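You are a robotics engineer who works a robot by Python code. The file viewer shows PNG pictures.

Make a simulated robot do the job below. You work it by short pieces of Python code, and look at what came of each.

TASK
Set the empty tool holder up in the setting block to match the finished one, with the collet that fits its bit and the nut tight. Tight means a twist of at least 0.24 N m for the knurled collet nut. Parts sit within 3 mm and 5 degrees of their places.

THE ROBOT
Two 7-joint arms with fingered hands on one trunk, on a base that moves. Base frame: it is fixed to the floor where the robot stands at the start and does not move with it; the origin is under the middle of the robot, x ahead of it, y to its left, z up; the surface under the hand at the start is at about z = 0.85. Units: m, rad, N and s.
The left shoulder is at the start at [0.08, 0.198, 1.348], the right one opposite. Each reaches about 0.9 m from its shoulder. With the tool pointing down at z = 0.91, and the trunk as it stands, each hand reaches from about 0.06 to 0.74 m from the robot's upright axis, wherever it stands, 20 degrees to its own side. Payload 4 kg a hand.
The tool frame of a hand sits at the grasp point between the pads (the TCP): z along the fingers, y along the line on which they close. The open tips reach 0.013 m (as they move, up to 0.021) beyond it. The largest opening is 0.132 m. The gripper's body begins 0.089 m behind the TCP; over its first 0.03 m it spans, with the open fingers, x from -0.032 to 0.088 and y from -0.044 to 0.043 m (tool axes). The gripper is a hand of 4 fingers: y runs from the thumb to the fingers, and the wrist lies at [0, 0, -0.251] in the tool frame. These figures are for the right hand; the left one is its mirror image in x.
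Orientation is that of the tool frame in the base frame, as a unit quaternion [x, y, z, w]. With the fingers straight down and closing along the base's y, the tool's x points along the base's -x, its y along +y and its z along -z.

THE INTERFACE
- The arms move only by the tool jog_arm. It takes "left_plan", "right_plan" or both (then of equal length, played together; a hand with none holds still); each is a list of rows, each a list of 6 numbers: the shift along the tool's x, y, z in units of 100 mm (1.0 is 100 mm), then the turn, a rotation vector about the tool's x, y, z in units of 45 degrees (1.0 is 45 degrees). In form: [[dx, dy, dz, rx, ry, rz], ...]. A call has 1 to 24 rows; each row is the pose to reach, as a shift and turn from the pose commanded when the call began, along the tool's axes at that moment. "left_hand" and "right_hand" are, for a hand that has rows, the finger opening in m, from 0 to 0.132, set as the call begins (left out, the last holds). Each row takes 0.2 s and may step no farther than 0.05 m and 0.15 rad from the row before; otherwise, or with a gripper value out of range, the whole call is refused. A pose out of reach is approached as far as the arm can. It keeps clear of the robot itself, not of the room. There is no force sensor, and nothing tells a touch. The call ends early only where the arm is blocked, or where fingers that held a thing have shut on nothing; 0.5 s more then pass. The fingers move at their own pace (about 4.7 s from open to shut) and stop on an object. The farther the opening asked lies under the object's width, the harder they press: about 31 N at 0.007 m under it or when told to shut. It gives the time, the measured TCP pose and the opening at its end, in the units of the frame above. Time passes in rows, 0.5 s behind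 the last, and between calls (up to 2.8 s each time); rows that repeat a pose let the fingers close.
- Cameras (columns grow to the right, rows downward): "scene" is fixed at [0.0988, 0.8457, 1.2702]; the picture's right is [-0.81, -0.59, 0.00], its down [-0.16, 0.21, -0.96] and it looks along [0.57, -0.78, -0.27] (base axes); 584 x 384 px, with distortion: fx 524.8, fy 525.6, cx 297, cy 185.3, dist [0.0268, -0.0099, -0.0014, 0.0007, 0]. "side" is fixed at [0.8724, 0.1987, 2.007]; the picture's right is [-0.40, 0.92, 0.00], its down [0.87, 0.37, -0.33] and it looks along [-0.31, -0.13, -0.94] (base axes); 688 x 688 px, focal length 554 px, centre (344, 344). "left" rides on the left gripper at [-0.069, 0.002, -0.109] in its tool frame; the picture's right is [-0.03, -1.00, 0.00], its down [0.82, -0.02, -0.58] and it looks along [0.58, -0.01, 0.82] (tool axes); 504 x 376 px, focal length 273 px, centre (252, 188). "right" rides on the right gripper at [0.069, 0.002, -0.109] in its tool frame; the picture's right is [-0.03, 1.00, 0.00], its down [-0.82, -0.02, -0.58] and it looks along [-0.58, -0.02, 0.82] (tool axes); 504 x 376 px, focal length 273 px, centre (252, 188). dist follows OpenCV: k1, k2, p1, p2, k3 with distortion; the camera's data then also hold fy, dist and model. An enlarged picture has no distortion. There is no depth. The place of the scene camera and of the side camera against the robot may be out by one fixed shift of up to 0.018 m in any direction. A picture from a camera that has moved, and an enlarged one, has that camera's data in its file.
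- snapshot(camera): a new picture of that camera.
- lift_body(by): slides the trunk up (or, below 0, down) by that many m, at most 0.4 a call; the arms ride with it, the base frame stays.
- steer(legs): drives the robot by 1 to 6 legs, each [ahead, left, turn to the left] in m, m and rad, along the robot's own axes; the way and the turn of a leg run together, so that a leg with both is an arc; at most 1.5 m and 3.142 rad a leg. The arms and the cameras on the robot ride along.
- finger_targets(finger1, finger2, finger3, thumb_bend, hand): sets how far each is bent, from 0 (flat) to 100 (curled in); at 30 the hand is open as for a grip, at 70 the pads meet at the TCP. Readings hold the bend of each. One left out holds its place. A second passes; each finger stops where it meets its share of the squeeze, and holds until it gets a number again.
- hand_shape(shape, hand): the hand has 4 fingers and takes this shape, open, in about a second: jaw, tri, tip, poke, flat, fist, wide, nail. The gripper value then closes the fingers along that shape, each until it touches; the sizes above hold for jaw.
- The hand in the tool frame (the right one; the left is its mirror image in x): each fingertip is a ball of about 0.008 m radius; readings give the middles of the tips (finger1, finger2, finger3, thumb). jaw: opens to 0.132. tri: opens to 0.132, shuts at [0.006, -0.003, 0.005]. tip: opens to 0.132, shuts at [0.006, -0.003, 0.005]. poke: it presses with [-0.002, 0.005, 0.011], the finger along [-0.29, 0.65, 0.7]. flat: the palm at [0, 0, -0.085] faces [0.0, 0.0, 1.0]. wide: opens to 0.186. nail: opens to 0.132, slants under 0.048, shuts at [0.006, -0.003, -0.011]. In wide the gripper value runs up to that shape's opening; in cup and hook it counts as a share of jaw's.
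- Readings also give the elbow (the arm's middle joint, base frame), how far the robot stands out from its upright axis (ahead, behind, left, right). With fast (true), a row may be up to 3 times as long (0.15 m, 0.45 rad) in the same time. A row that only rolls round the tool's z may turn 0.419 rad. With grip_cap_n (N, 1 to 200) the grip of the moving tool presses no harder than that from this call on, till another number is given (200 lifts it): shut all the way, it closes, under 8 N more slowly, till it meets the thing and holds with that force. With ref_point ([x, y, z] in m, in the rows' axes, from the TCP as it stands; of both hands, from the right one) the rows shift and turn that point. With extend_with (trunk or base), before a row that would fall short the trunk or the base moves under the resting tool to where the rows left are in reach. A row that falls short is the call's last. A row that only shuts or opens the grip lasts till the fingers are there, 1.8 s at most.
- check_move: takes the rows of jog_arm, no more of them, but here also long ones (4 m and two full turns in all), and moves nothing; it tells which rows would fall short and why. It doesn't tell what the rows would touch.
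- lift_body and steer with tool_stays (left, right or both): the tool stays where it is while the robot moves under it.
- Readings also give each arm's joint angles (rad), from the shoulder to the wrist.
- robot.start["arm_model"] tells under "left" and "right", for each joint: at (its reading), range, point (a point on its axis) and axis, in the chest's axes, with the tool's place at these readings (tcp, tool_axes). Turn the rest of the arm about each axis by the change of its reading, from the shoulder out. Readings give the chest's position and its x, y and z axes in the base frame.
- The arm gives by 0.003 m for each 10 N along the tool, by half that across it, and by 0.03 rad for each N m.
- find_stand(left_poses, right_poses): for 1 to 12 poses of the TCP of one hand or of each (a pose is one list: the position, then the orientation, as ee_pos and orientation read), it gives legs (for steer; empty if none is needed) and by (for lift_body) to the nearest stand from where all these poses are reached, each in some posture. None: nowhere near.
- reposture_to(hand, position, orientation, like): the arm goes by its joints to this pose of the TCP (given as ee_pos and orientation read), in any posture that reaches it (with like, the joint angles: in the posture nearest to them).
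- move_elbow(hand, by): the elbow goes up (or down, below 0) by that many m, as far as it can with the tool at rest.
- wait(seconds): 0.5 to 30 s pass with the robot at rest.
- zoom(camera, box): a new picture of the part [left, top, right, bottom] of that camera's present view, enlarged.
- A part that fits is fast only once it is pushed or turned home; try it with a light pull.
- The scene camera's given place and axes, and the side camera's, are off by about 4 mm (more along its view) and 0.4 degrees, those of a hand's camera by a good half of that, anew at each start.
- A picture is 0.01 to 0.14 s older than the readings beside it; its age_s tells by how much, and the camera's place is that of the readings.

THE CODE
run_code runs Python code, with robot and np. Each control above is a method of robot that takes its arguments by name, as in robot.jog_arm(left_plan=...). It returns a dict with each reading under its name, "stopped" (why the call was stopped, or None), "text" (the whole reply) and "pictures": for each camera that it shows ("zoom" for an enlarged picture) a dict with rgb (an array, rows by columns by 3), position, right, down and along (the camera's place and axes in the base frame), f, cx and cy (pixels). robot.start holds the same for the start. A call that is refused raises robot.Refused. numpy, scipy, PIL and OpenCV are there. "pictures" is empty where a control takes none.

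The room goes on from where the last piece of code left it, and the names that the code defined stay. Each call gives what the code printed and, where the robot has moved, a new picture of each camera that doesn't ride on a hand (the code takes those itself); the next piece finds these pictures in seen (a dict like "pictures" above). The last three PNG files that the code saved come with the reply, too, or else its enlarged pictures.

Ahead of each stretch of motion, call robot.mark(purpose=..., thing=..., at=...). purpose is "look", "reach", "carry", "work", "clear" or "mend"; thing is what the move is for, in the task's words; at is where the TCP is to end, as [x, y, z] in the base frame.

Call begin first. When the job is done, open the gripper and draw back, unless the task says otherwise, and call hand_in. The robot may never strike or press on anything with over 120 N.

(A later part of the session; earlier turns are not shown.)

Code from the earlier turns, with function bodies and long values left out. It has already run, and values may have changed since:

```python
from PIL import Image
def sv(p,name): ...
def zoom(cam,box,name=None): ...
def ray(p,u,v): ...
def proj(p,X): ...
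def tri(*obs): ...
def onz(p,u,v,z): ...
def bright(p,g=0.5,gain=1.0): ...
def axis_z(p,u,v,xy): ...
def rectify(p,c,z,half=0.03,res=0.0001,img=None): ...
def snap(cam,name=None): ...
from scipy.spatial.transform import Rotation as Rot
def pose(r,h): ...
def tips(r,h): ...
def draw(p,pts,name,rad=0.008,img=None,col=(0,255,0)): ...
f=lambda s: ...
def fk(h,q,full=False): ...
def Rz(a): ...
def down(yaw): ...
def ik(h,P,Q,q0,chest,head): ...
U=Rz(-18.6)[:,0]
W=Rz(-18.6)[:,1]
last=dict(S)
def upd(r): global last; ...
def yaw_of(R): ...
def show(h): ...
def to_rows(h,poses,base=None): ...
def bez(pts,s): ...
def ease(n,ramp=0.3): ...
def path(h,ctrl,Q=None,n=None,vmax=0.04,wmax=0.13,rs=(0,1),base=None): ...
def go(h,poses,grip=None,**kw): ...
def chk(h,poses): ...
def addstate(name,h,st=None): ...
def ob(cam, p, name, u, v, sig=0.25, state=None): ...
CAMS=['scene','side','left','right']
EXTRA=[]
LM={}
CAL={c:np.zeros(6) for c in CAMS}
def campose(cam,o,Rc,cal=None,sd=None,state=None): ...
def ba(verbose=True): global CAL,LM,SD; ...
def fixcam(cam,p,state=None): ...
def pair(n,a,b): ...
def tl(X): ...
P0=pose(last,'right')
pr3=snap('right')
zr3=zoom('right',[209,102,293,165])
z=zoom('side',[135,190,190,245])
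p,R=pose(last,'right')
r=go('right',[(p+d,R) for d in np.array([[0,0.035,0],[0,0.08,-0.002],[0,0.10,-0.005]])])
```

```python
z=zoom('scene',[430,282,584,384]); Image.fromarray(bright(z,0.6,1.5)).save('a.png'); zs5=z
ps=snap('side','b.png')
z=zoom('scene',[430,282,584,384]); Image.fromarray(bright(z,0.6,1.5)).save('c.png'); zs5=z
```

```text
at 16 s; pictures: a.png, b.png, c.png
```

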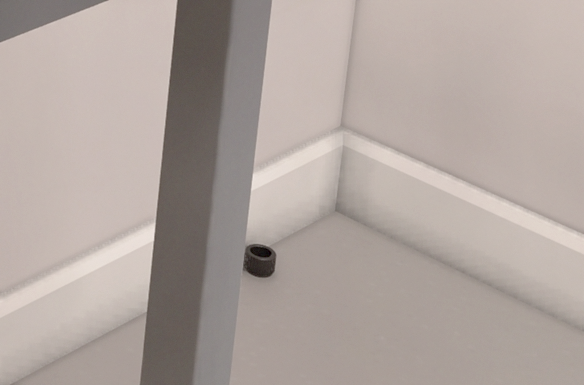

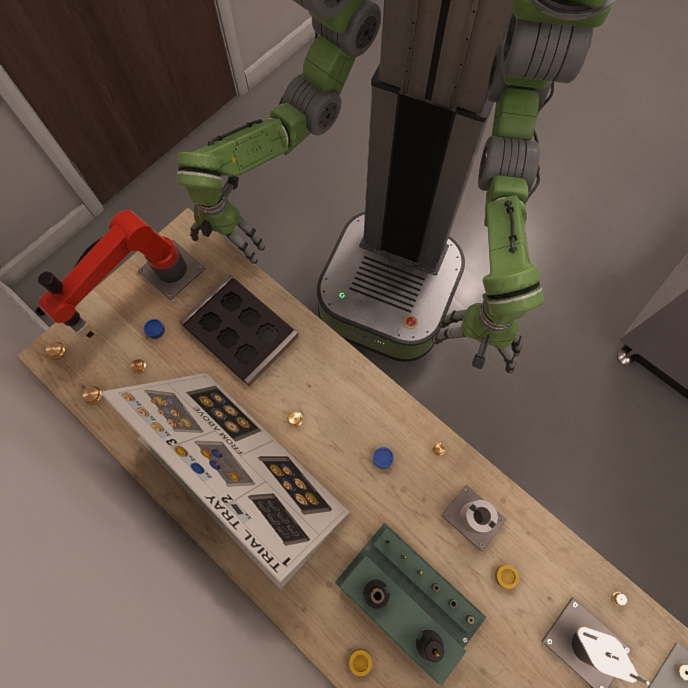

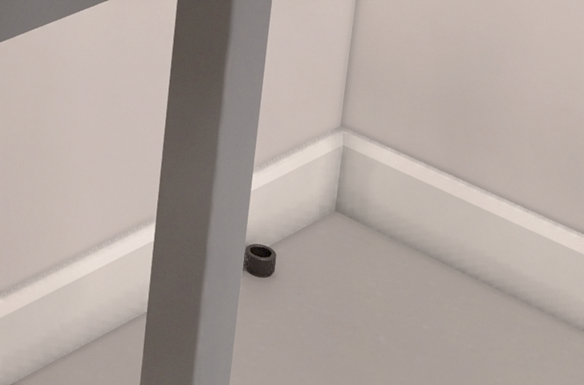

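```python
def uw(X): return np.array([X@U,X@W,X[2]])
def xyz(u,w,z=0): return U*u+W*w+np.array([0,0,z])
zs6=zoom('scene',[478,352,526,384]); Image.fromarray(bright(zs6,0.6,1.5)).save('a.png')
B=fixcam('scene',zs5)
for nm,uv,z in [('nut top',(260,252),0.023),('corner',(336,210),0),('back skirt',(280,242),0),('back skirt2',(30,384),0),('side skirt',(584,330),0),('skirt top',(343,128),0.1)]:
    X=onz(B,*uv,z); print(nm,X,uw(X))
Cc=fixcam('side',ps)
for nm,uv,z in [('side skirt',(104,213),0),('side skirt',(247,92),0),('side skirt',(275,66),0),('corner',(22,297),0),('bench c',(188,208),0.851),('bench b',(19,356),0.851)]:
    X=onz(Cc,*uv,z); print(nm,X,uw(X))
NF=onz(B,260,252,0.023); print(proj(Cc,NF))
zd6=zoom('side',[0,150,220,370]); Image.fromarray(bright(zd6,0.6,1.5)).save('b.png')
zs7=zoom('scene',[284,184,584,384]); Image.fromarray(bright(zs7,0.6,1.5)).save('c.png')
```

```text
nut top [ 0.5644 -1.2266  0.023 ] [ 0.9262 -0.9825  0.023 ]
corner [ 0.5265 -1.4086  0.    ] [ 0.9483 -1.1671  0.    ]
back skirt [ 0.5605 -1.2997  0.    ] [ 0.9458 -1.0531  0.    ]
back skirt2 [ 0.692  -0.8816  0.    ] [ 0.9371 -0.6149  0.    ]
side skirt [ 0.2529 -1.3175  0.    ] [ 0.6599 -1.1681  0.    ]
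skirt top [ 0.5323 -1.4196  0.1   ] [ 0.9573 -1.1757  0.1   ]
side skirt [ 0.0821 -1.2415  0.    ] [ 0.4738 -1.1505  0.    ]
side skirt [-0.7285 -0.9784  0.    ] [-0.3784 -1.1597  0.    ]
side skirt [-0.9176 -0.9271  0.    ] [-0.574  -1.1714  0.    ]
corner [ 0.5418 -1.3364  0.    ] [ 0.9398 -1.0938  0.    ]
bench c [ 0.3287 -0.4475  0.851 ] [ 0.4542 -0.3193  0.851 ]
bench b [ 0.8056 -0.6061  0.851 ] [ 0.9568 -0.3175  0.851 ]
[ 39.1809 309.5896]
at 16 s; pictures: a.png, b.png, c.png
```

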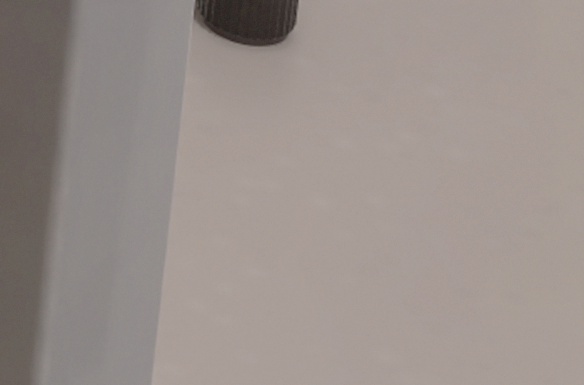

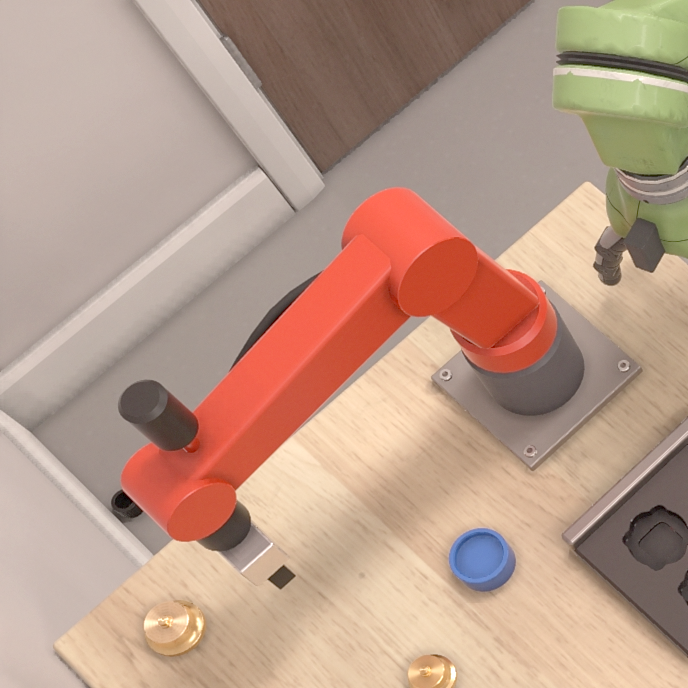

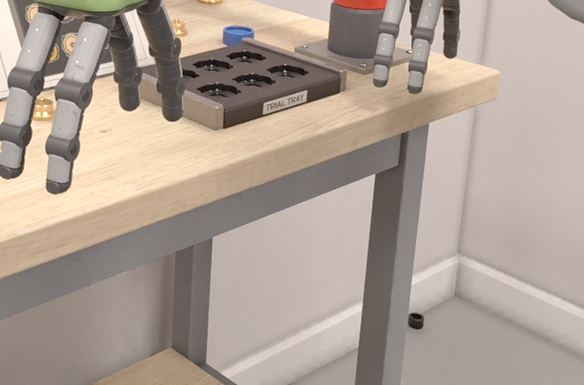

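```python
zs6=zoom('scene',[474,328,532,366]); Image.fromarray(bright(zs6,0.6,1.5)).save('a.png')
zd7=zoom('side',[10,280,65,335]); Image.fromarray(bright(zd7,0.6,1.5)).save('b.png')
zd8=zoom('side',[0,0,340,340]); Image.fromarray(bright(zd8,0.7,1.3)).save('c.png')
```

```text
at 16 s; pictures: a.png, b.png, c.png
```

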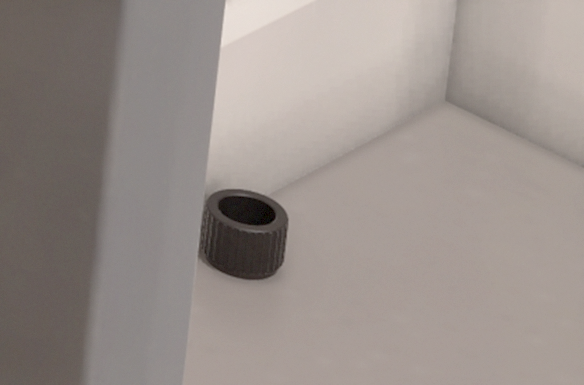

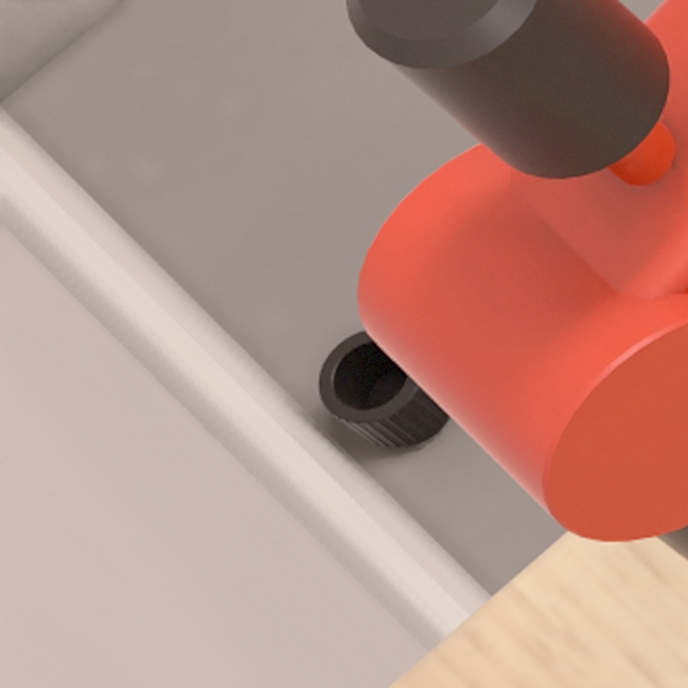

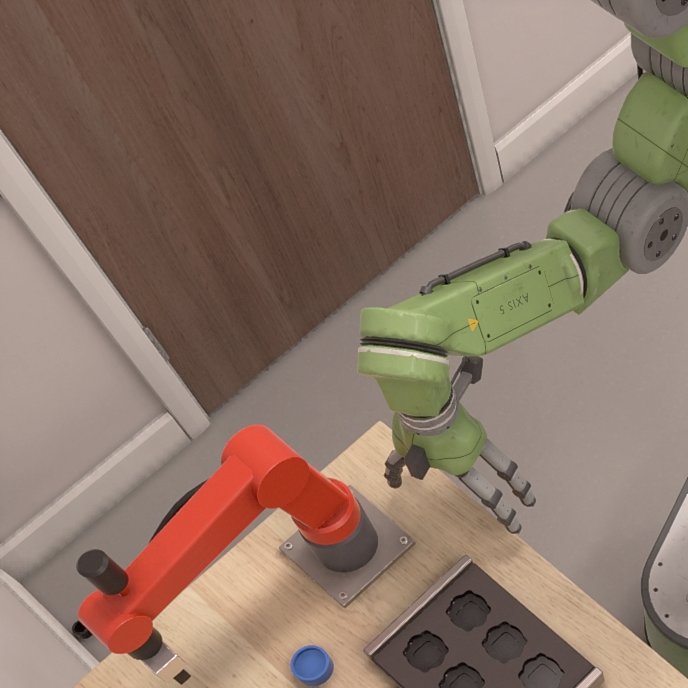

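```python
pair('nutF',(zs6,247,211),(zd7,371,377)); EXTRA.append(lambda lm:(lm['nutF'][2]-0.023)/0.001)
pair('cornerF',(zs6,446,100),(zd7,1,104)); EXTRA.append(lambda lm:(lm['cornerF'][2]-0.0)/0.004)
ba(False); NF=LM['nutF']; print(NF,uw(NF),uw(LM['cornerF']),{c:(CAL[c]*1000).round(1) for c in CAMS})
Cc=fixcam('side',zd7); B=fixcam('scene',zs6)
for uv in [(1,104),(300,405),(492,596)]: print(uw(onz(Cc,*uv,0)))
print(uw(onz(B,280,190,0)))
def tiltR(th):
    t=np.radians(th); z=U*np.sin(t)-np.array([0,0,1])*np.cos(t); x=U*np.cos(t)+np.array([0,0,1])*np.sin(t)
    return np.stack([x,np.cross(z,x),z],1)
Q=tiltR(70)
TCPF=np.array([NF[0],NF[1],0.013])-Q@np.array([-0.018,0,0.005]); print('tcp',TCPF,uw(TCPF))
for uc in (0.25,0.3,0.35):
  for cz in (0.61,0.65):
    c=xyz(uc,-0.78,cz)
    for q0 in ([0,0.2,0.2,0.6,1.57,-0.7,-1.5],[0,0.2,0.2,0.6,-1.57,0.7,1.5],[0,0.2,0.2,0.6,0,0.7,0],[0,0.2,0.2,0.6,2.8,-0.7,0]):
        x,e1,e2=ik('right',TCPF,Q,np.array(q0),c,-18.6)
        if e1<1: print(uc,cz,x.round(2),round(e1,1),round(e2,1),(fk('right',x,True)[2][:,2]+cz).round(2))
print(last['right_joint angles'],last['robot x, y, heading'])
```

```text
[ 0.5646 -1.2254  0.023 ] [ 0.926  -0.9813  0.023 ] [ 0.9478 -1.1618  0.0007] {'scene': array([-4.3, 13.6,  3.5,  5.6,  5.4, -1.1]), 'side': array([ 1.7,  7.9,  7.7,  3.3, -3.8,  2.2]), 'left': array([-0., -0., -0., -0., -0., -0.]), 'right': array([-1. , -0.2,  0.9,  0.8, -0.5,  0.3])}
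[ 0.948 -1.162  0.   ]
[ 0.9489 -1.0067  0.    ]
[ 0.949  -0.9103  0.    ]
[ 0.948  -1.0413  0.    ]
tcp [ 0.566  -1.2259  0.0316] [ 0.9275 -0.9813  0.0316]
0.25 0.61 [ 0.01  0.1   0.36  0.56 -0.1   0.23  1.55] 0.0 0.0 [0.71 0.61 0.44 0.31 0.23 0.12 0.09]
0.25 0.61 [ 0.01  0.08  0.46  0.44 -0.1   0.28  1.53] 0.0 0.0 [0.71 0.61 0.44 0.32 0.23 0.12 0.09]
0.25 0.65 [ 0.01  0.47 -0.02  0.3  -0.16  0.54  1.44] 0.0 0.0 [0.75 0.65 0.5  0.37 0.27 0.12 0.09]
0.25 0.65 [ 0.01  0.47 -0.02  0.29 -0.16  0.55  1.44] 0.0 0.0 [0.75 0.65 0.5  0.37 0.27 0.12 0.09]
0.3 0.61 [ 0.02  0.14 -0.2   1.21  2.86 -0.08 -1.26] 0.4 0.3 [0.71 0.61 0.44 0.27 0.2  0.12 0.09]
0.3 0.61 [ 0.01 -0.11  0.36  0.84 -0.11  0.15  1.6 ] 0.0 0.0 [0.71 0.61 0.44 0.29 0.21 0.12 0.09]
0.3 0.61 [ 0.01 -0.18  0.6   0.61 -0.1   0.22  1.56] 0.0 0.0 [0.71 0.61 0.44 0.31 0.22 0.12 0.09]
0.3 0.61 [ 0.02  0.14 -0.2   1.21  2.86 -0.08 -1.26] 0.4 0.3 [0.71 0.61 0.44 0.27 0.2  0.12 0.09]
0.3 0.65 [ 0.01  0.04  0.31  0.54 -0.13  0.38  1.5 ] 0.0 0.0 [0.75 0.65 0.48 0.34 0.25 0.12 0.09]
0.3 0.65 [ 0.01  0.03  0.36  0.48 -0.13  0.4   1.49] 0.0 0.0 [0.75 0.65 0.48 0.34 0.25 0.12 0.09]
0.35 0.61 [ 0.01 -0.03 -0.18  1.37  2.86 -0.06 -1.27] 0.2 0.1 [0.71 0.61 0.44 0.27 0.2  0.12 0.09]
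0.35 0.61 [ 0.01 -0.24  0.29  1.08 -0.15  0.11  1.66] 0.0 0.0 [0.71 0.61 0.45 0.28 0.21 0.12 0.09]
0.35 0.61 [ 0.01 -0.38  0.66  0.76 -0.11  0.21  1.57] 0.0 0.0 [0.71 0.61 0.45 0.3  0.22 0.12 0.09]
0.35 0.61 [ 0.01 -0.03 -0.18  1.37  2.86 -0.06 -1.27] 0.2 0.1 [0.71 0.61 0.44 0.27 0.2  0.12 0.09]
0.35 0.65 [ 0.01 -0.17  0.37  0.74 -0.12  0.33  1.52] 0.0 0.0 [0.75 0.65 0.48 0.33 0.24 0.12 0.09]
0.35 0.65 [ 0.01 -0.2   0.45  0.67 -0.13  0.35  1.51] 0.0 0.0 [0.75 0.65 0.49 0.33 0.24 0.12 0.09]
[0.321, -0.518, 0.995, 1.449, 2.157, 2.494, 0.262] [0.0003, 0.0016, 0.001]
at 16 s; pictures: none, as the robot has not moved
```

```python
def bodypts(h,q,c,head):
    P,Qq,pts=fk(h,q,True); Rc=Rz(head); return c+Rc@P,Rc@Qq,c+pts@Rc.T
for hd,uc,wc in ((55,0.22,-0.76),(55,0.18,-0.76),(45,0.18,-0.76),(45,0.2,-0.8)):
  for cz in (0.61,0.66):
    c=xyz(uc,wc,cz)
    for q0 in ([1,0.1,0.2,0.7,0,0.7,1.5],[1,0.1,0.2,0.7,2.5,-0.7,-1]):
        x,e1,e2=ik('right',TCPF,Q,np.array(q0),c,hd-18.6)
        pts=fk('right',x,True)[2]
        print(hd,uc,wc,cz,x.round(2),round(e1,1),round(e2,1),'elbow',(pts[3]+[0,0,cz]).round(2),'wrist',(pts[5]+[0,0,cz]).round(2),'lefthand',uw(bodypts('left',last['left_joint angles'],c,hd-18.6)[0]).round(2))
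r=robot.find_stand(right_poses=[list(TCPF)+list(Rot.from_matrix(Q).as_quat())]); print(r['text'])
```

```text
55 0.22 -0.76 0.61 [ 1.54 -0.17  0.96  0.03 -1.25  0.73  2.13] 0.0 0.0 elbow [ 0.08 -0.31  0.35] wrist [ 0.09 -0.51  0.12] lefthand [ 0.24 -0.23  0.25]
55 0.22 -0.76 0.61 [ 1.54 -0.19  0.69  0.5   2.01 -0.65 -0.37] 0.0 0.0 elbow [ 0.08 -0.28  0.31] wrist [ 0.09 -0.51  0.12] lefthand [ 0.24 -0.23  0.25]
55 0.22 -0.76 0.66 [ 1.54  0.13  0.45  0.13 -1.15  0.8   1.95] 0.0 0.0 elbow [ 0.08 -0.34  0.37] wrist [ 0.09 -0.51  0.12] lefthand [ 0.24 -0.23  0.3 ]
55 0.22 -0.76 0.66 [ 1.54  0.12  0.24  0.47  2.25 -0.72 -0.62] 0.0 0.0 elbow [ 0.08 -0.31  0.35] wrist [ 0.09 -0.51  0.12] lefthand [ 0.24 -0.23  0.3 ]
55 0.18 -0.76 0.61 [ 1.47  0.02  0.77  0.03 -1.17  0.68  2.11] 0.0 0.0 elbow [ 0.09 -0.35  0.35] wrist [ 0.11 -0.55  0.12] lefthand [ 0.2  -0.23  0.25]
55 0.18 -0.76 0.61 [ 1.47 -0.01  0.58  0.4   2.1  -0.6  -0.46] 0.0 0.0 elbow [ 0.09 -0.32  0.32] wrist [ 0.11 -0.55  0.12] lefthand [ 0.2  -0.23  0.25]
55 0.18 -0.76 0.66 [ 1.47  0.47 -0.01  0.23 -1.04  0.78  1.89] 0.0 0.0 elbow [ 0.1  -0.38  0.38] wrist [ 0.11 -0.55  0.12] lefthand [ 0.2  -0.23  0.3 ]
55 0.18 -0.76 0.66 [ 1.47  0.45 -0.07  0.36  2.44 -0.74 -0.79] 0.0 0.0 elbow [ 0.09 -0.37  0.37] wrist [ 0.11 -0.55  0.12] lefthand [ 0.2  -0.23  0.3 ]
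45 0.18 -0.76 0.61 [ 1.19 -0.01  0.8   0.03 -1.    0.6   2.04] 0.0 0.0 elbow [ 0.13 -0.33  0.35] wrist [ 0.21 -0.52  0.12] lefthand [ 0.29 -0.24  0.25]
45 0.18 -0.76 0.61 [ 1.19 -0.04  0.58  0.44  2.18 -0.5  -0.54] 0.0 0.0 elbow [ 0.12 -0.3   0.32] wrist [ 0.21 -0.52  0.12] lefthand [ 0.29 -0.24  0.25]
45 0.18 -0.76 0.66 [ 1.19  0.38  0.1   0.23 -0.9   0.7   1.86] 0.0 0.0 elbow [ 0.14 -0.36  0.37] wrist [ 0.21 -0.52  0.12] lefthand [ 0.29 -0.24  0.3 ]
45 0.18 -0.76 0.66 [ 1.19  0.38 -0.01  0.41  2.53 -0.65 -0.85] 0.0 0.0 elbow [ 0.14 -0.34  0.36] wrist [ 0.21 -0.52  0.12] lefthand [ 0.29 -0.24  0.3 ]
45 0.2 -0.8 0.61 [ 1.1  -0.21  0.91  0.17 -0.88  0.51  2.03] 0.0 0.0 elbow [ 0.12 -0.29  0.34] wrist [ 0.22 -0.48  0.12] lefthand [ 0.31 -0.28  0.25]
45 0.2 -0.8 0.61 [ 1.1  -0.2   0.65  0.57  2.23 -0.41 -0.6 ] 0.0 0.0 elbow [ 0.11 -0.26  0.31] wrist [ 0.22 -0.48  0.12] lefthand [ 0.31 -0.28  0.25]
45 0.2 -0.8 0.66 [ 1.1   0.08  0.38  0.33 -0.79  0.59  1.89] 0.0 0.0 elbow [ 0.13 -0.31  0.36] wrist [ 0.22 -0.48  0.12] lefthand [ 0.31 -0.28  0.3 ]
45 0.2 -0.8 0.66 [ 1.1   0.12  0.17  0.58  2.53 -0.52 -0.86] 0.0 0.0 elbow [ 0.12 -0.29  0.34] wrist [ 0.22 -0.48  0.12] lefthand [ 0.31 -0.28  0.3 ]
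legs: [[0.225, -0.825, 0.0], [0.0, 0.0, 0.262]]
by: -0.7
at 16 s; pictures: scene, side
```

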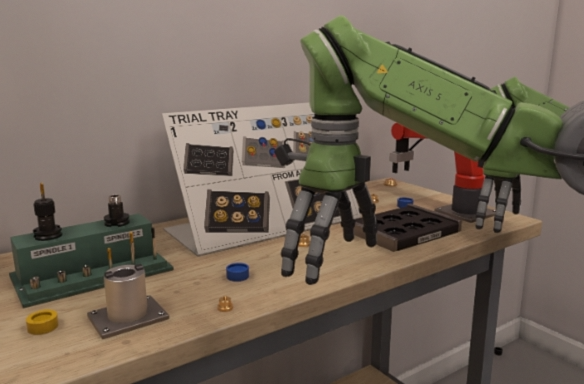

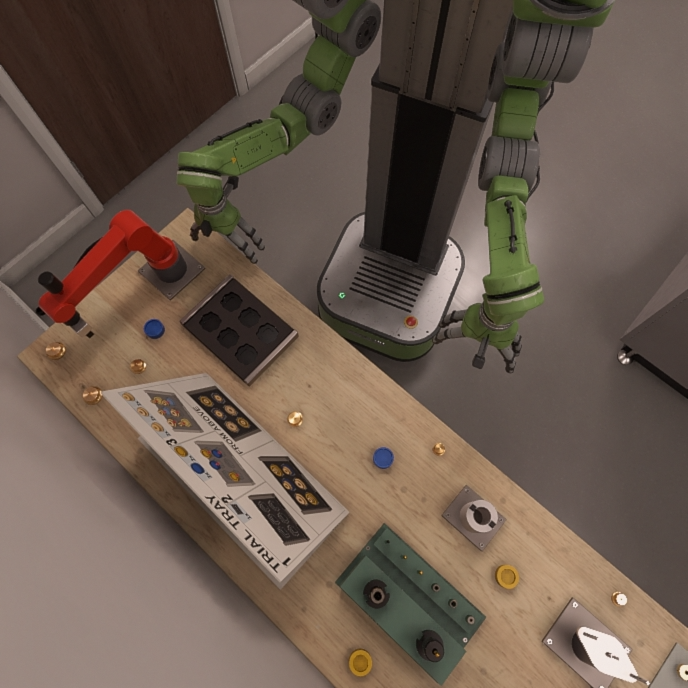

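```python
def leg_to(X,head,cur=None):
    x,y,h=last['robot x, y, heading'] if cur is None else cur
    th=head-h; d=Rz(-np.degrees(h))[:2,:2]@(np.array(X[:2])-[x,y])
    V=np.eye(2) if abs(th)<1e-6 else np.array([[np.sin(th),-(1-np.cos(th))],[1-np.cos(th),np.sin(th)]])/th
    a=np.linalg.solve(V,d); return [float(a[0]),float(a[1]),float(th)]
def simleg(leg,cur,pts,n=10):
    x,y,h=cur
    for s in np.linspace(0,1,n+1):
        th=leg[2]*s
        V=np.eye(2) if abs(th)<1e-6 else np.array([[np.sin(th),-(1-np.cos(th))],[1-np.cos(th),np.sin(th)]])/th
        c=np.array([x,y])+Rz(np.degrees(h))[:2,:2]@V@np.array(leg[:2])*s
        print(round(s,1),[uw(np.r_[c+Rz(np.degrees(h+th))[:2,:2]@np.array(p),0])[:2].round(3) for p in pts])
lg=leg_to(xyz(0.0,-0.68),np.radians(26.4)); print(lg)
simleg(lg,last['robot x, y, heading'],[(0,0),(0.39,-0.30),(0.42,-0.385),(0.54,0.29)])
robot.mark(purpose='mend',thing='knurled collet nut',at=[float(v) for v in TCPF])
r=upd(robot.steer(legs=[lg])); show('right'); print(last['robot x, y, heading'],uw(np.r_[last['robot x, y, heading'][:2],0]),last['stands out'])
pr=snap('right','a.png')
```

```text
[-0.362461075185564, -0.584370079637155, 0.459766922526503]
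0.0 [array([-0.   ,  0.002]), array([ 0.465, -0.158]), array([ 0.521, -0.229]), array([0.419, 0.449])]
0.1 [array([-0.014, -0.066]), array([ 0.458, -0.204]), array([ 0.517, -0.272]), array([0.384, 0.401])]
0.2 [array([-0.025, -0.134]), array([ 0.453, -0.25 ]), array([ 0.515, -0.315]), array([0.351, 0.351])]
0.3 [array([-0.033, -0.202]), array([ 0.45 , -0.296]), array([ 0.515, -0.358]), array([0.32 , 0.299])]
0.4 [array([-0.038, -0.27 ]), array([ 0.449, -0.342]), array([ 0.517, -0.402]), array([0.292, 0.246])]
0.5 [array([-0.039, -0.339]), array([ 0.45 , -0.388]), array([ 0.52 , -0.445]), array([0.266, 0.192])]
0.6 [array([-0.038, -0.408]), array([ 0.453, -0.435]), array([ 0.526, -0.488]), array([0.243, 0.137])]
0.7 [array([-0.033, -0.477]), array([ 0.459, -0.481]), array([ 0.534, -0.53 ]), array([0.223, 0.08 ])]
0.8 [array([-0.025, -0.545]), array([ 0.466, -0.526]), array([ 0.544, -0.572]), array([0.205, 0.023])]
0.9 [array([-0.014, -0.613]), array([ 0.476, -0.572]), array([ 0.556, -0.614]), array([ 0.189, -0.035])]
1.0 [array([-0.  , -0.68]), array([ 0.488, -0.616]), array([ 0.569, -0.655]), array([ 0.177, -0.093])]
right t 19.6 stopped None pos [ 0.2646 -0.7395  0.8891] yaw 27.07 zaxis [-0.0034 -0.0029 -1.    ] w 0.1314
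   q [0.321, -0.517, 0.995, 1.447, 2.161, 2.494, 0.262] bend [30.0, 30.0, 30.0, 29.0] tips [[0.0183, 0.0737, 0.0047], [-0.0181, 0.0737, 0.0054], [-0.0183, -0.0737, 0.0049], [0.0195, -0.0737, 0.0049]] chest [-0.2161, -0.6428, 1.3475]
[-0.2135, -0.6455, 0.463] [ 0.0035 -0.6799  0.    ] [0.544, 0.275, 0.376, 0.383]
at 20 s; pictures: scene, side, a.png
```

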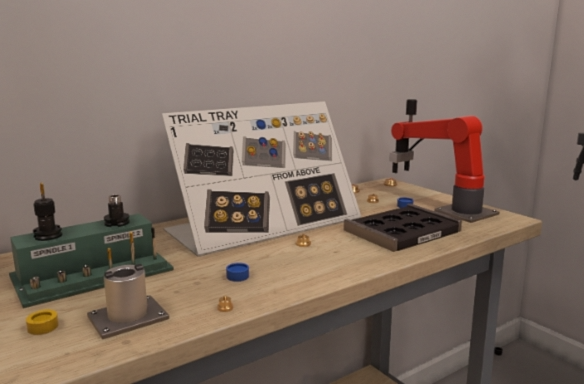

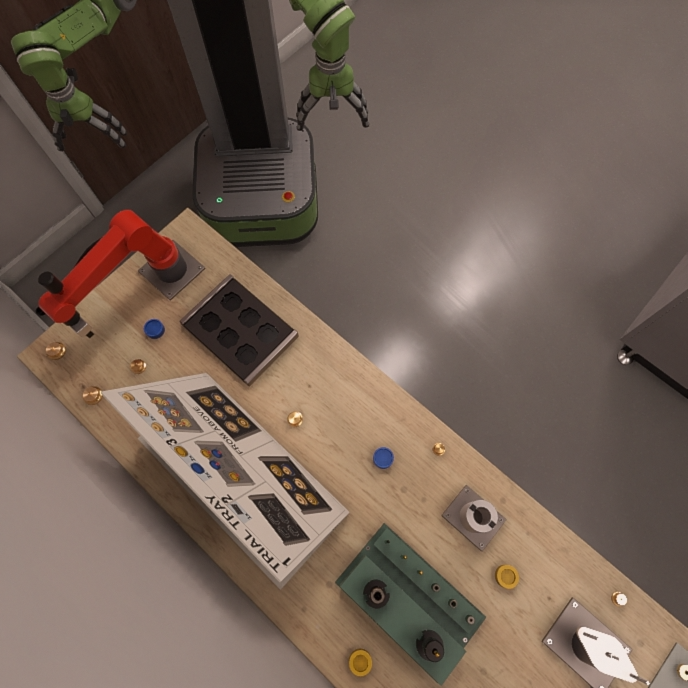

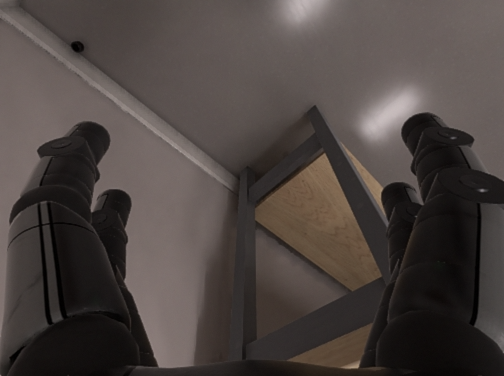

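```python
print('nut from hand cam',uw(onz(fixcam('right',pr),77,47,0.015)))
cF=xyz(0.19,-0.77,0.6275)
PRE=xyz(0.86,-0.98,0.11)
cnow=np.array(last['chest position']); hd=np.degrees(last['robot x, y, heading'][2])
Pnow=PRE-cF+cnow; print(Pnow,uw(Pnow))
q0=np.array(last['right_joint angles'])
sols=[]
for g in ([1.2,-0.3,0.9,0.3,-0.9,0.6,2.0],[1.2,-0.3,0.8,0.5,2.2,-0.5,-0.5]):
    x,e1,e2=ik('right',Pnow,Q,np.array(g),cnow,hd); sols.append(x); print(x.round(2),e1,e2)
    for s in np.linspace(0,1,7):
        P,Qq,pts=bodypts('right',q0+(x-q0)*s,cnow,hd); print('  ',uw(P).round(3),uw(Qq[:,2]).round(2),'wrist',uw(pts[5]).round(3),'elbow',fk('right',q0+(x-q0)*s,True)[2][2:4].round(2).tolist())
```

```text
nut from hand cam [ 0.9316 -0.9788  0.015 ]
[ 0.3519 -1.0555  0.83  ] [ 0.6702 -0.8882  0.83  ]
[ 1.27 -0.66  1.47  0.13 -1.27  0.59  2.3 ] 0.0017950040761292685 0.0009096055962945687
   [ 0.486 -0.617  0.89 ] [ 0.  0. -1.] wrist [ 0.486 -0.617  1.142] elbow [[-0.0, -0.17, -0.15], [0.1, -0.21, -0.28]]
   [ 0.559 -0.831  0.921] [ 0.17 -0.68 -0.71] wrist [ 0.516 -0.661  1.1  ] elbow [[0.0, -0.16, -0.14], [0.1, -0.21, -0.27]]
   [ 0.578 -0.959  1.049] [ 0.19 -0.98 -0.04] wrist [ 0.531 -0.712  1.058] elbow [[0.01, -0.14, -0.14], [0.1, -0.22, -0.26]]
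   [ 0.616 -0.956  1.157] [ 0.34 -0.76  0.56] wrist [ 0.53  -0.766  1.018] elbow [[0.01, -0.13, -0.14], [0.1, -0.22, -0.25]]
   [ 0.685 -0.892  1.144] [ 0.69 -0.3   0.66] wrist [ 0.511 -0.816  0.98 ] elbow [[0.02, -0.12, -0.14], [0.1, -0.23, -0.24]]
   [ 0.722 -0.859  1.006] [ 0.97 -0.    0.24] wrist [ 0.478 -0.858  0.945] elbow [[0.03, -0.11, -0.14], [0.1, -0.24, -0.23]]
   [ 0.67  -0.888  0.83 ] [ 0.94 -0.   -0.34] wrist [ 0.434 -0.888  0.916] elbow [[0.05, -0.1, -0.13], [0.09, -0.24, -0.22]]
[ 1.27 -0.66  1.23  0.5   1.92 -0.54 -0.28] 0.001461270992245743 0.0007575519557956076
   [ 0.486 -0.617  0.89 ] [ 0.  0. -1.] wrist [ 0.486 -0.617  1.142] elbow [[-0.0, -0.17, -0.15], [0.1, -0.21, -0.28]]
   [ 0.572 -0.737  0.87 ] [ 0.25 -0.29 -0.92] wrist [ 0.511 -0.663  1.102] elbow [[0.0, -0.16, -0.14], [0.1, -0.21, -0.27]]
   [ 0.635 -0.839  0.876] [ 0.45 -0.5  -0.74] wrist [ 0.522 -0.714  1.063] elbow [[0.01, -0.14, -0.14], [0.1, -0.21, -0.27]]
   [ 0.677 -0.906  0.887] [ 0.63 -0.56 -0.54] wrist [ 0.52  -0.766  1.023] elbow [[0.01, -0.13, -0.14], [0.09, -0.21, -0.27]]
   [ 0.7   -0.934  0.885] [ 0.78 -0.48 -0.4 ] wrist [ 0.503 -0.815  0.985] elbow [[0.02, -0.12, -0.14], [0.09, -0.22, -0.26]]
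   [ 0.7   -0.926  0.864] [ 0.9  -0.28 -0.34] wrist [ 0.473 -0.857  0.949] elbow [[0.03, -0.11, -0.14], [0.09, -0.22, -0.26]]
   [ 0.67  -0.888  0.83 ] [ 0.94 -0.   -0.34] wrist [ 0.434 -0.888  0.916] elbow [[0.05, -0.1, -0.13], [0.08, -0.22, -0.25]]
at 20 s; pictures: none, as the robot has not moved
```

```python
x,e1,e2=ik('right',Pnow,Q,np.array([1.27,-0.66,1.36,0.3,1.9,-0.55,-0.28]),cnow,hd); print(x)
r=upd(robot.reposture_to(hand='right',position=[float(v) for v in Pnow],orientation=[float(v) for v in Rot.from_matrix(Q).as_quat()],like=[float(v) for v in x])); show('right'); print(last['right_elbow'],last['stands out'])
if not last['stopped']:
    r=upd(robot.steer(legs=[leg_to(xyz(0.19,-0.77),np.radians(26.4))])); show('right'); print(last['robot x, y, heading'],uw(np.r_[last['robot x, y, heading'][:2],0]),last['stands out'])
    print(uw(pose(last,'right')[0]),uw(pose(last,'left')[0]))
pr=snap('right','a.png');pl=snap('left','b.png')
```

```text
[ 1.2729 -0.6665  1.3082  0.393   1.9986 -0.5491 -0.362 ]
right t 23.4 stopped None pos [ 0.3517 -1.0548  0.83  ] yaw 161.13 zaxis [ 0.8922 -0.2967 -0.3405] w 0.1314
   q [1.272, -0.649, 1.199, 0.522, 1.925, -0.543, -0.278] bend [30.0, 30.0, 30.0, 29.0] tips [[0.0183, 0.0737, 0.0047], [-0.0181, 0.0737, 0.0054], [-0.0183, -0.0737, 0.0049], [0.0195, -0.0737, 0.0049]] chest [-0.217, -0.646, 1.3518]
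[-0.0474, -0.7988, 1.0925] [0.543, 0.275, 0.374, 0.694]
right t 25.6 stopped None pos [ 0.5003 -1.2027  0.8289] yaw 160.67 zaxis [ 0.8904 -0.2986 -0.3434] w 0.1314
   q [1.272, -0.648, 1.199, 0.522, 1.923, -0.543, -0.278] bend [30.0, 30.0, 30.0, 29.0] tips [[0.0183, 0.0737, 0.0047], [-0.0181, 0.0737, 0.0054], [-0.0183, -0.0737, 0.0049], [0.0195, -0.0737, 0.0049]] chest [-0.0673, -0.7915, 1.3513]
[-0.0698, -0.7903, 0.455] [ 0.1859 -0.7713  0.    ] [0.543, 0.275, 0.373, 0.696]
[ 0.8578 -0.9803  0.8289] [ 0.2995 -0.2512  0.9865]
at 26 s; pictures: scene, side, a.png, b.png
```

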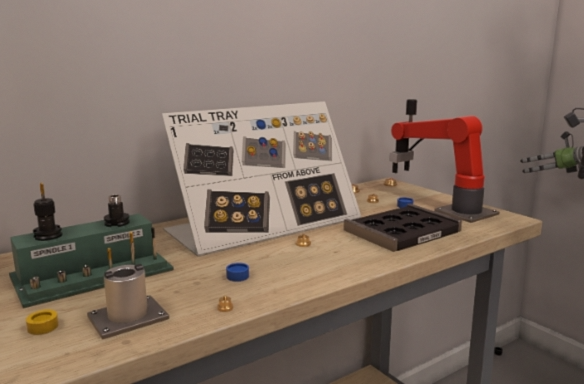

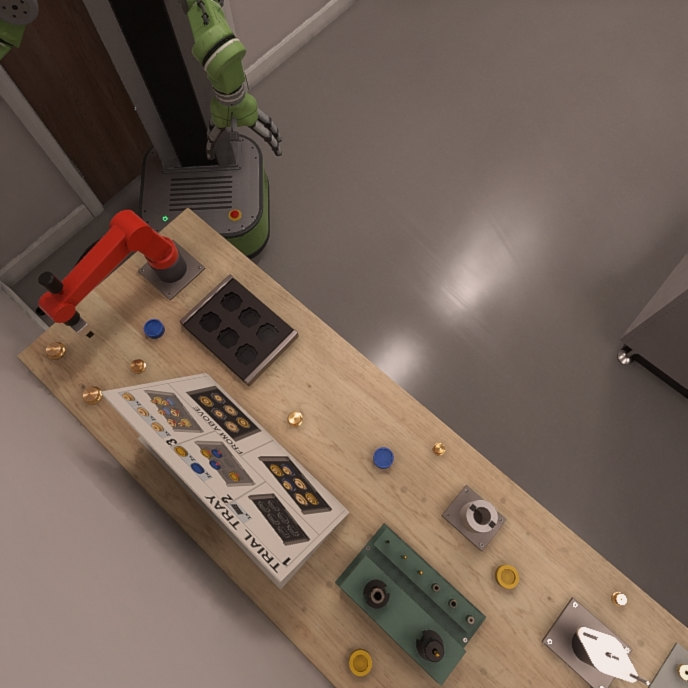

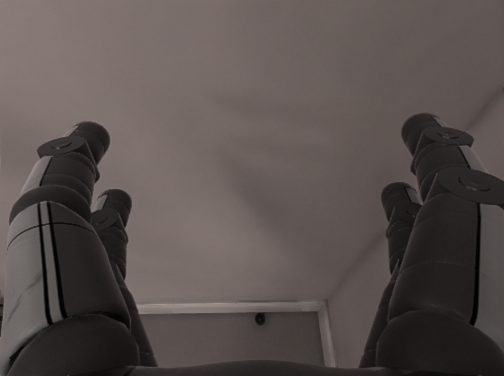

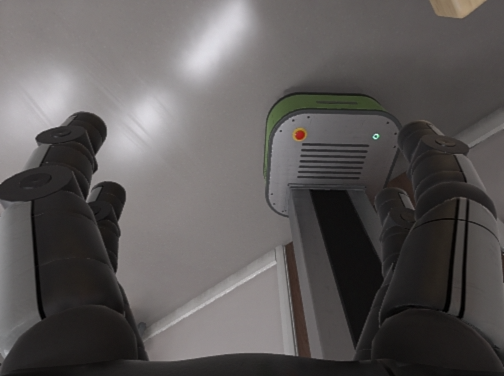

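```python
r=upd(robot.lift_body(by=-0.4)); print(last['stopped'],last['right_ee_pos'])
if not last['stopped']:
    r=upd(robot.lift_body(by=-0.31)); show('right'); print(last['right_elbow'],last['trunk travel left (down, up)'])
r=upd(robot.hand_shape(shape='jaw',hand='right')); show('right')
pr5=snap('right'); Image.fromarray(bright(pr5,0.6,1.5)).save('a.png'); st_r5=dict(last)
zs8=zoom('scene',[474,290,584,363]); Image.fromarray(bright(zs8,0.6,1.5)).save('b.png')
```

```text
None [0.4974, -1.2023, 0.4301]
right t 35.6 stopped None pos [ 0.4964 -1.2024  0.1207] yaw 160.89 zaxis [ 0.8912 -0.2979 -0.3422] w 0.1314
   q [1.274, -0.611, 1.119, 0.572, 1.913, -0.543, -0.265] bend [30.0, 30.0, 30.0, 29.0] tips [[0.0183, 0.0737, 0.0047], [-0.0181, 0.0737, 0.0054], [-0.0183, -0.0737, 0.0049], [0.0195, -0.0737, 0.0049]] chest [-0.0691, -0.7908, 0.6492]
[0.101, -0.9438, 0.3818] [-0.055, 0.785]
right t 36.5 stopped None pos [ 0.4964 -1.2025  0.1205] yaw 160.89 zaxis [ 0.8912 -0.2979 -0.3422] w 0.1314
   q [1.274, -0.613, 1.117, 0.574, 1.909, -0.543, -0.262] bend [30.0, 30.0, 30.0, 29.0] tips [[0.0183, 0.0737, 0.0047], [-0.0181, 0.0737, 0.0054], [-0.0183, -0.0737, 0.0049], [0.0195, -0.0737, 0.0049]] chest [-0.0691, -0.7908, 0.6488]
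at 36 s; pictures: scene, side, a.png, b.png
```

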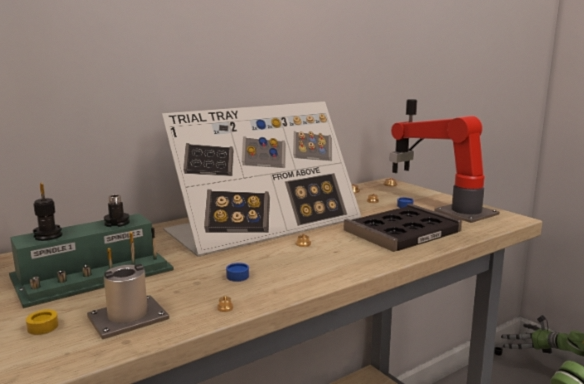

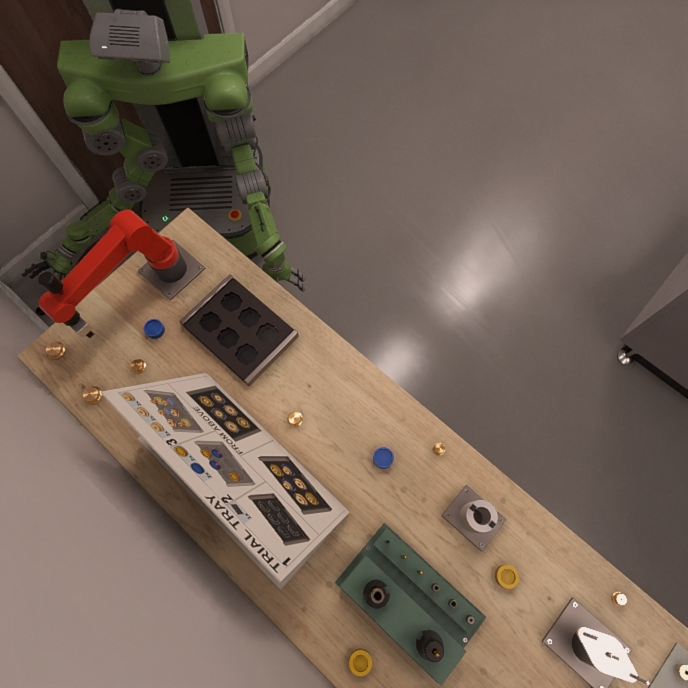

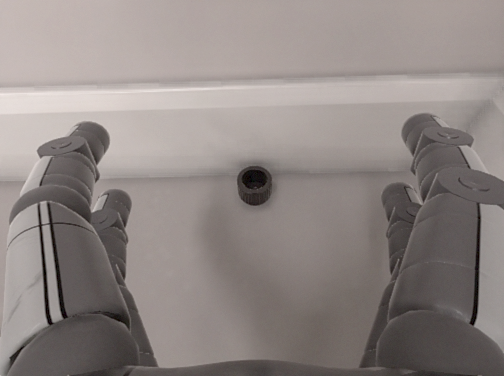

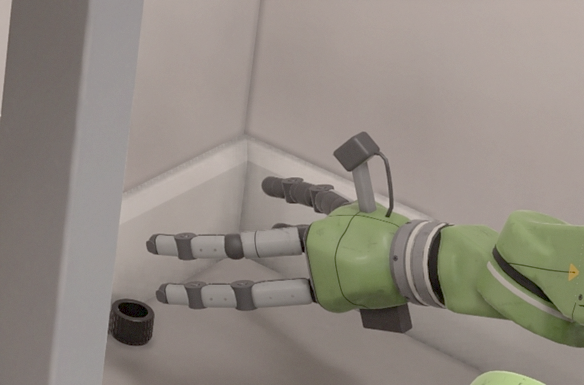

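```python
zr5=zoom('right',[213,152,297,215]); Image.fromarray(bright(zr5,0.6,1.6)).resize((1008,752),Image.LANCZOS).save('a.png')
A=fixcam('right',zr5)
print(uw(onz(A,252,166,0.023)), proj(A,NF))
A0=fixcam('right',pr5); print('skirting',uw(onz(A0,150,177,0)),uw(onz(A0,360,172,0)))
```

```text
[ 0.9264 -0.9815  0.023 ] [250.9974 168.0264]
skirting [ 0.9504 -0.8726  0.    ] [ 0.9501 -1.0888  0.    ]
at 36 s; pictures: a.png
```

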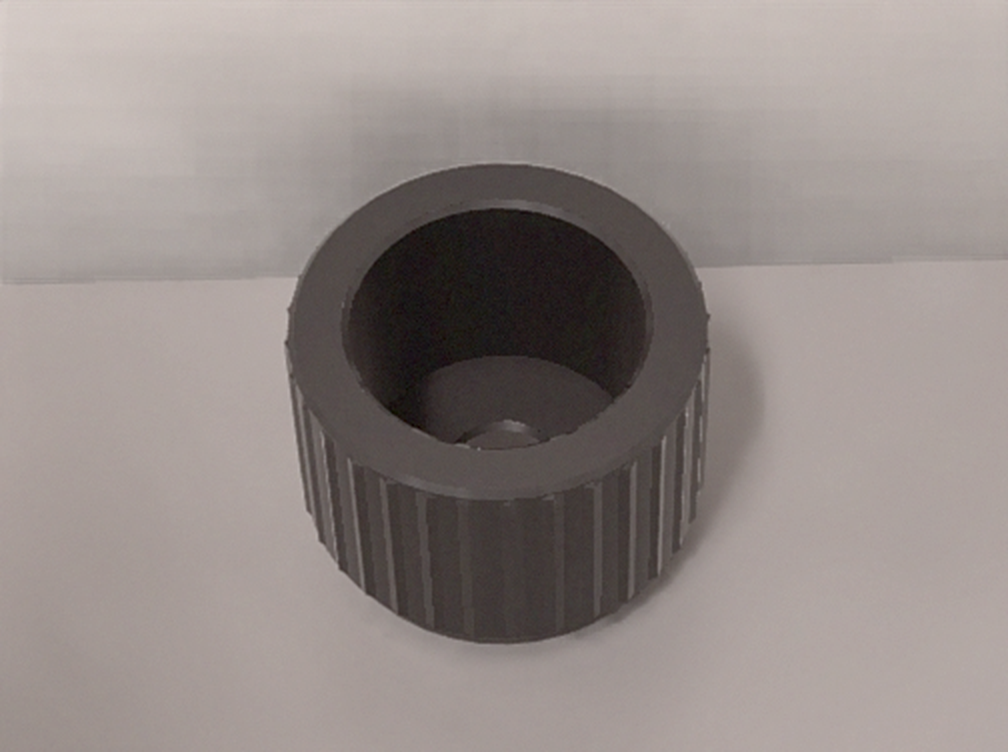

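```python
NF=onz(A,249,162,0.023); print(uw(NF))
Q=tiltR(73)
TCPF=np.array([NF[0],NF[1],0.0155])-Q@np.array([-0.018,0,0.005])
mid=TCPF-U*0.02+np.array([0,0,0.012])
pp=path('right',[mid-U*0.025+np.array([0,0,0.015]),mid],Q,n=12)
c=chk('right',pp)
if 'every row' in c['text']:
    r=go('right',pp,grip=0.052); print(uw(pose(last,'right')[0]),last['right_elbow'])
    zr6=zoom('right',[160,105,348,245]); st_r6=dict(last); draw(fixcam('right',zr6),tips(last,'right'),'a.png')
    zs9=zoom('scene',[484,318,584,384]); draw(fixcam('scene',zs9),tips(last,'right'),'b.png')
```

```text
[ 0.9272 -0.981   0.023 ]
every row is in reach
right fingertips at the last pose, as now bent (base frame): [[0.535, -1.293, 0.061], [0.525, -1.289, 0.027], [0.573, -1.149, 0.027], [0.583, -1.152, 0.062]]
right t 39.9 stopped None pos [ 0.5493 -1.2193  0.0441] yaw 160.88 zaxis [ 0.9057 -0.3044 -0.2952] w 0.0517
   q [1.196, 0.014, 0.368, 0.51, 2.426, -0.606, -0.74] bend [54.0, 54.0, 54.0, 54.0] tips [[0.0182, 0.0343, 0.0048], [-0.0177, 0.0337, 0.0051], [-0.0182, -0.0335, 0.0052], [0.0194, -0.0338, 0.0058]] chest [-0.0689, -0.7909, 0.6488]
[ 0.9095 -0.9804  0.0441] [0.1604, -0.9965, 0.3401]
at 40 s; pictures: scene, side, a.png, b.png
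```

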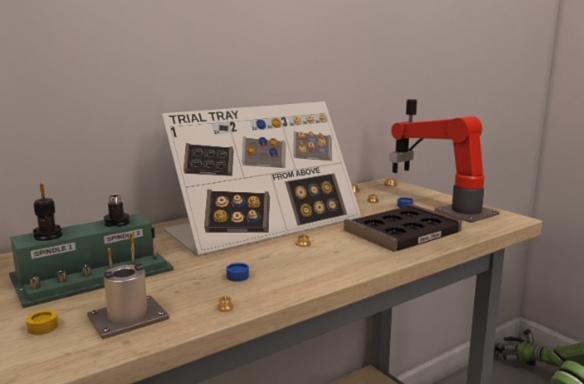

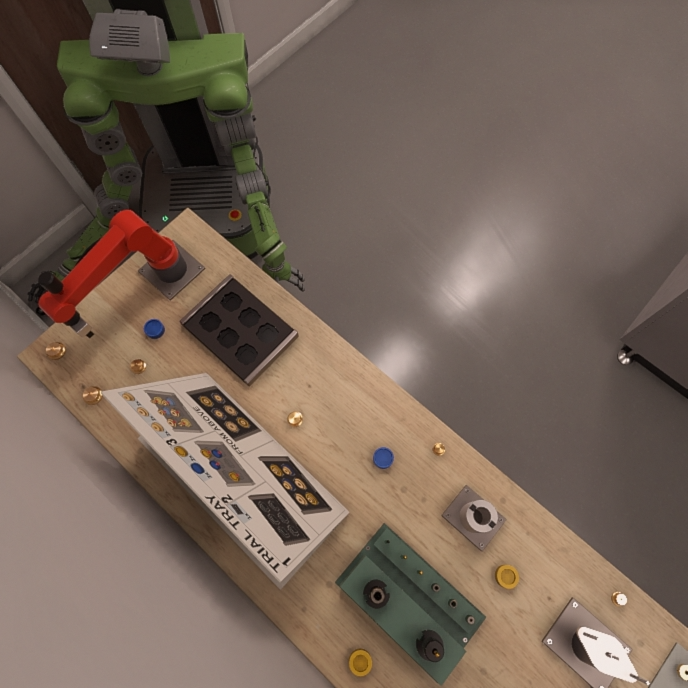

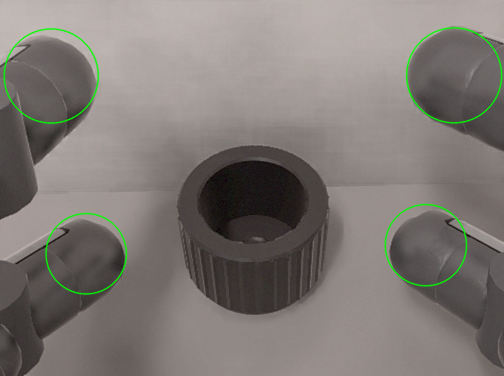

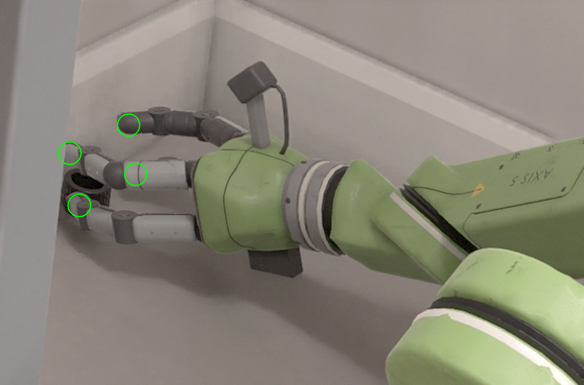

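```python
A=fixcam('right',zr6); N2=onz(A,253,201,0.023); print(uw(N2))
# size check for height
for z in (0.021,0.023,0.025): print(z,np.linalg.norm(onz(A,177,205,z)-onz(A,329,201,z)))
TCPF=np.array([N2[0],N2[1],0.0158])-Q@np.array([-0.0183,0,0.0045])
r=go('right',path('right',[TCPF],Q,n=5)); print(uw(pose(last,'right')[0]),uw(TCPF))
zr7=zoom('right',[160,105,348,245]); st_r7=dict(last); draw(fixcam('right',zr7),tips(last,'right'),'a.png')
zs9=zoom('scene',[484,328,569,384]); draw(fixcam('scene',zs9),tips(last,'right'),'b.png')
```

```text
[ 0.9234 -0.9802  0.023 ]
0.021 0.03275201492114226
0.023 0.032216130157047634
0.025 0.031680245392953006
right t 41.2 stopped None pos [ 0.5629 -1.2236  0.035 ] yaw 161.62 zaxis [ 0.9071 -0.3085 -0.2863] w 0.0517
   q [1.175, 0.178, 0.201, 0.45, 2.555, -0.648, -0.85] bend [54.0, 54.0, 54.0, 54.0] tips [[0.0182, 0.0343, 0.0048], [-0.0177, 0.0337, 0.0051], [-0.0182, -0.0335, 0.0052], [0.0194, -0.0338, 0.0058]] chest [-0.0688, -0.791, 0.6488]
[ 0.9238 -0.9801  0.035 ] [ 0.9245 -0.9802  0.0346]
at 41 s; pictures: scene, side, a.png, b.png
```

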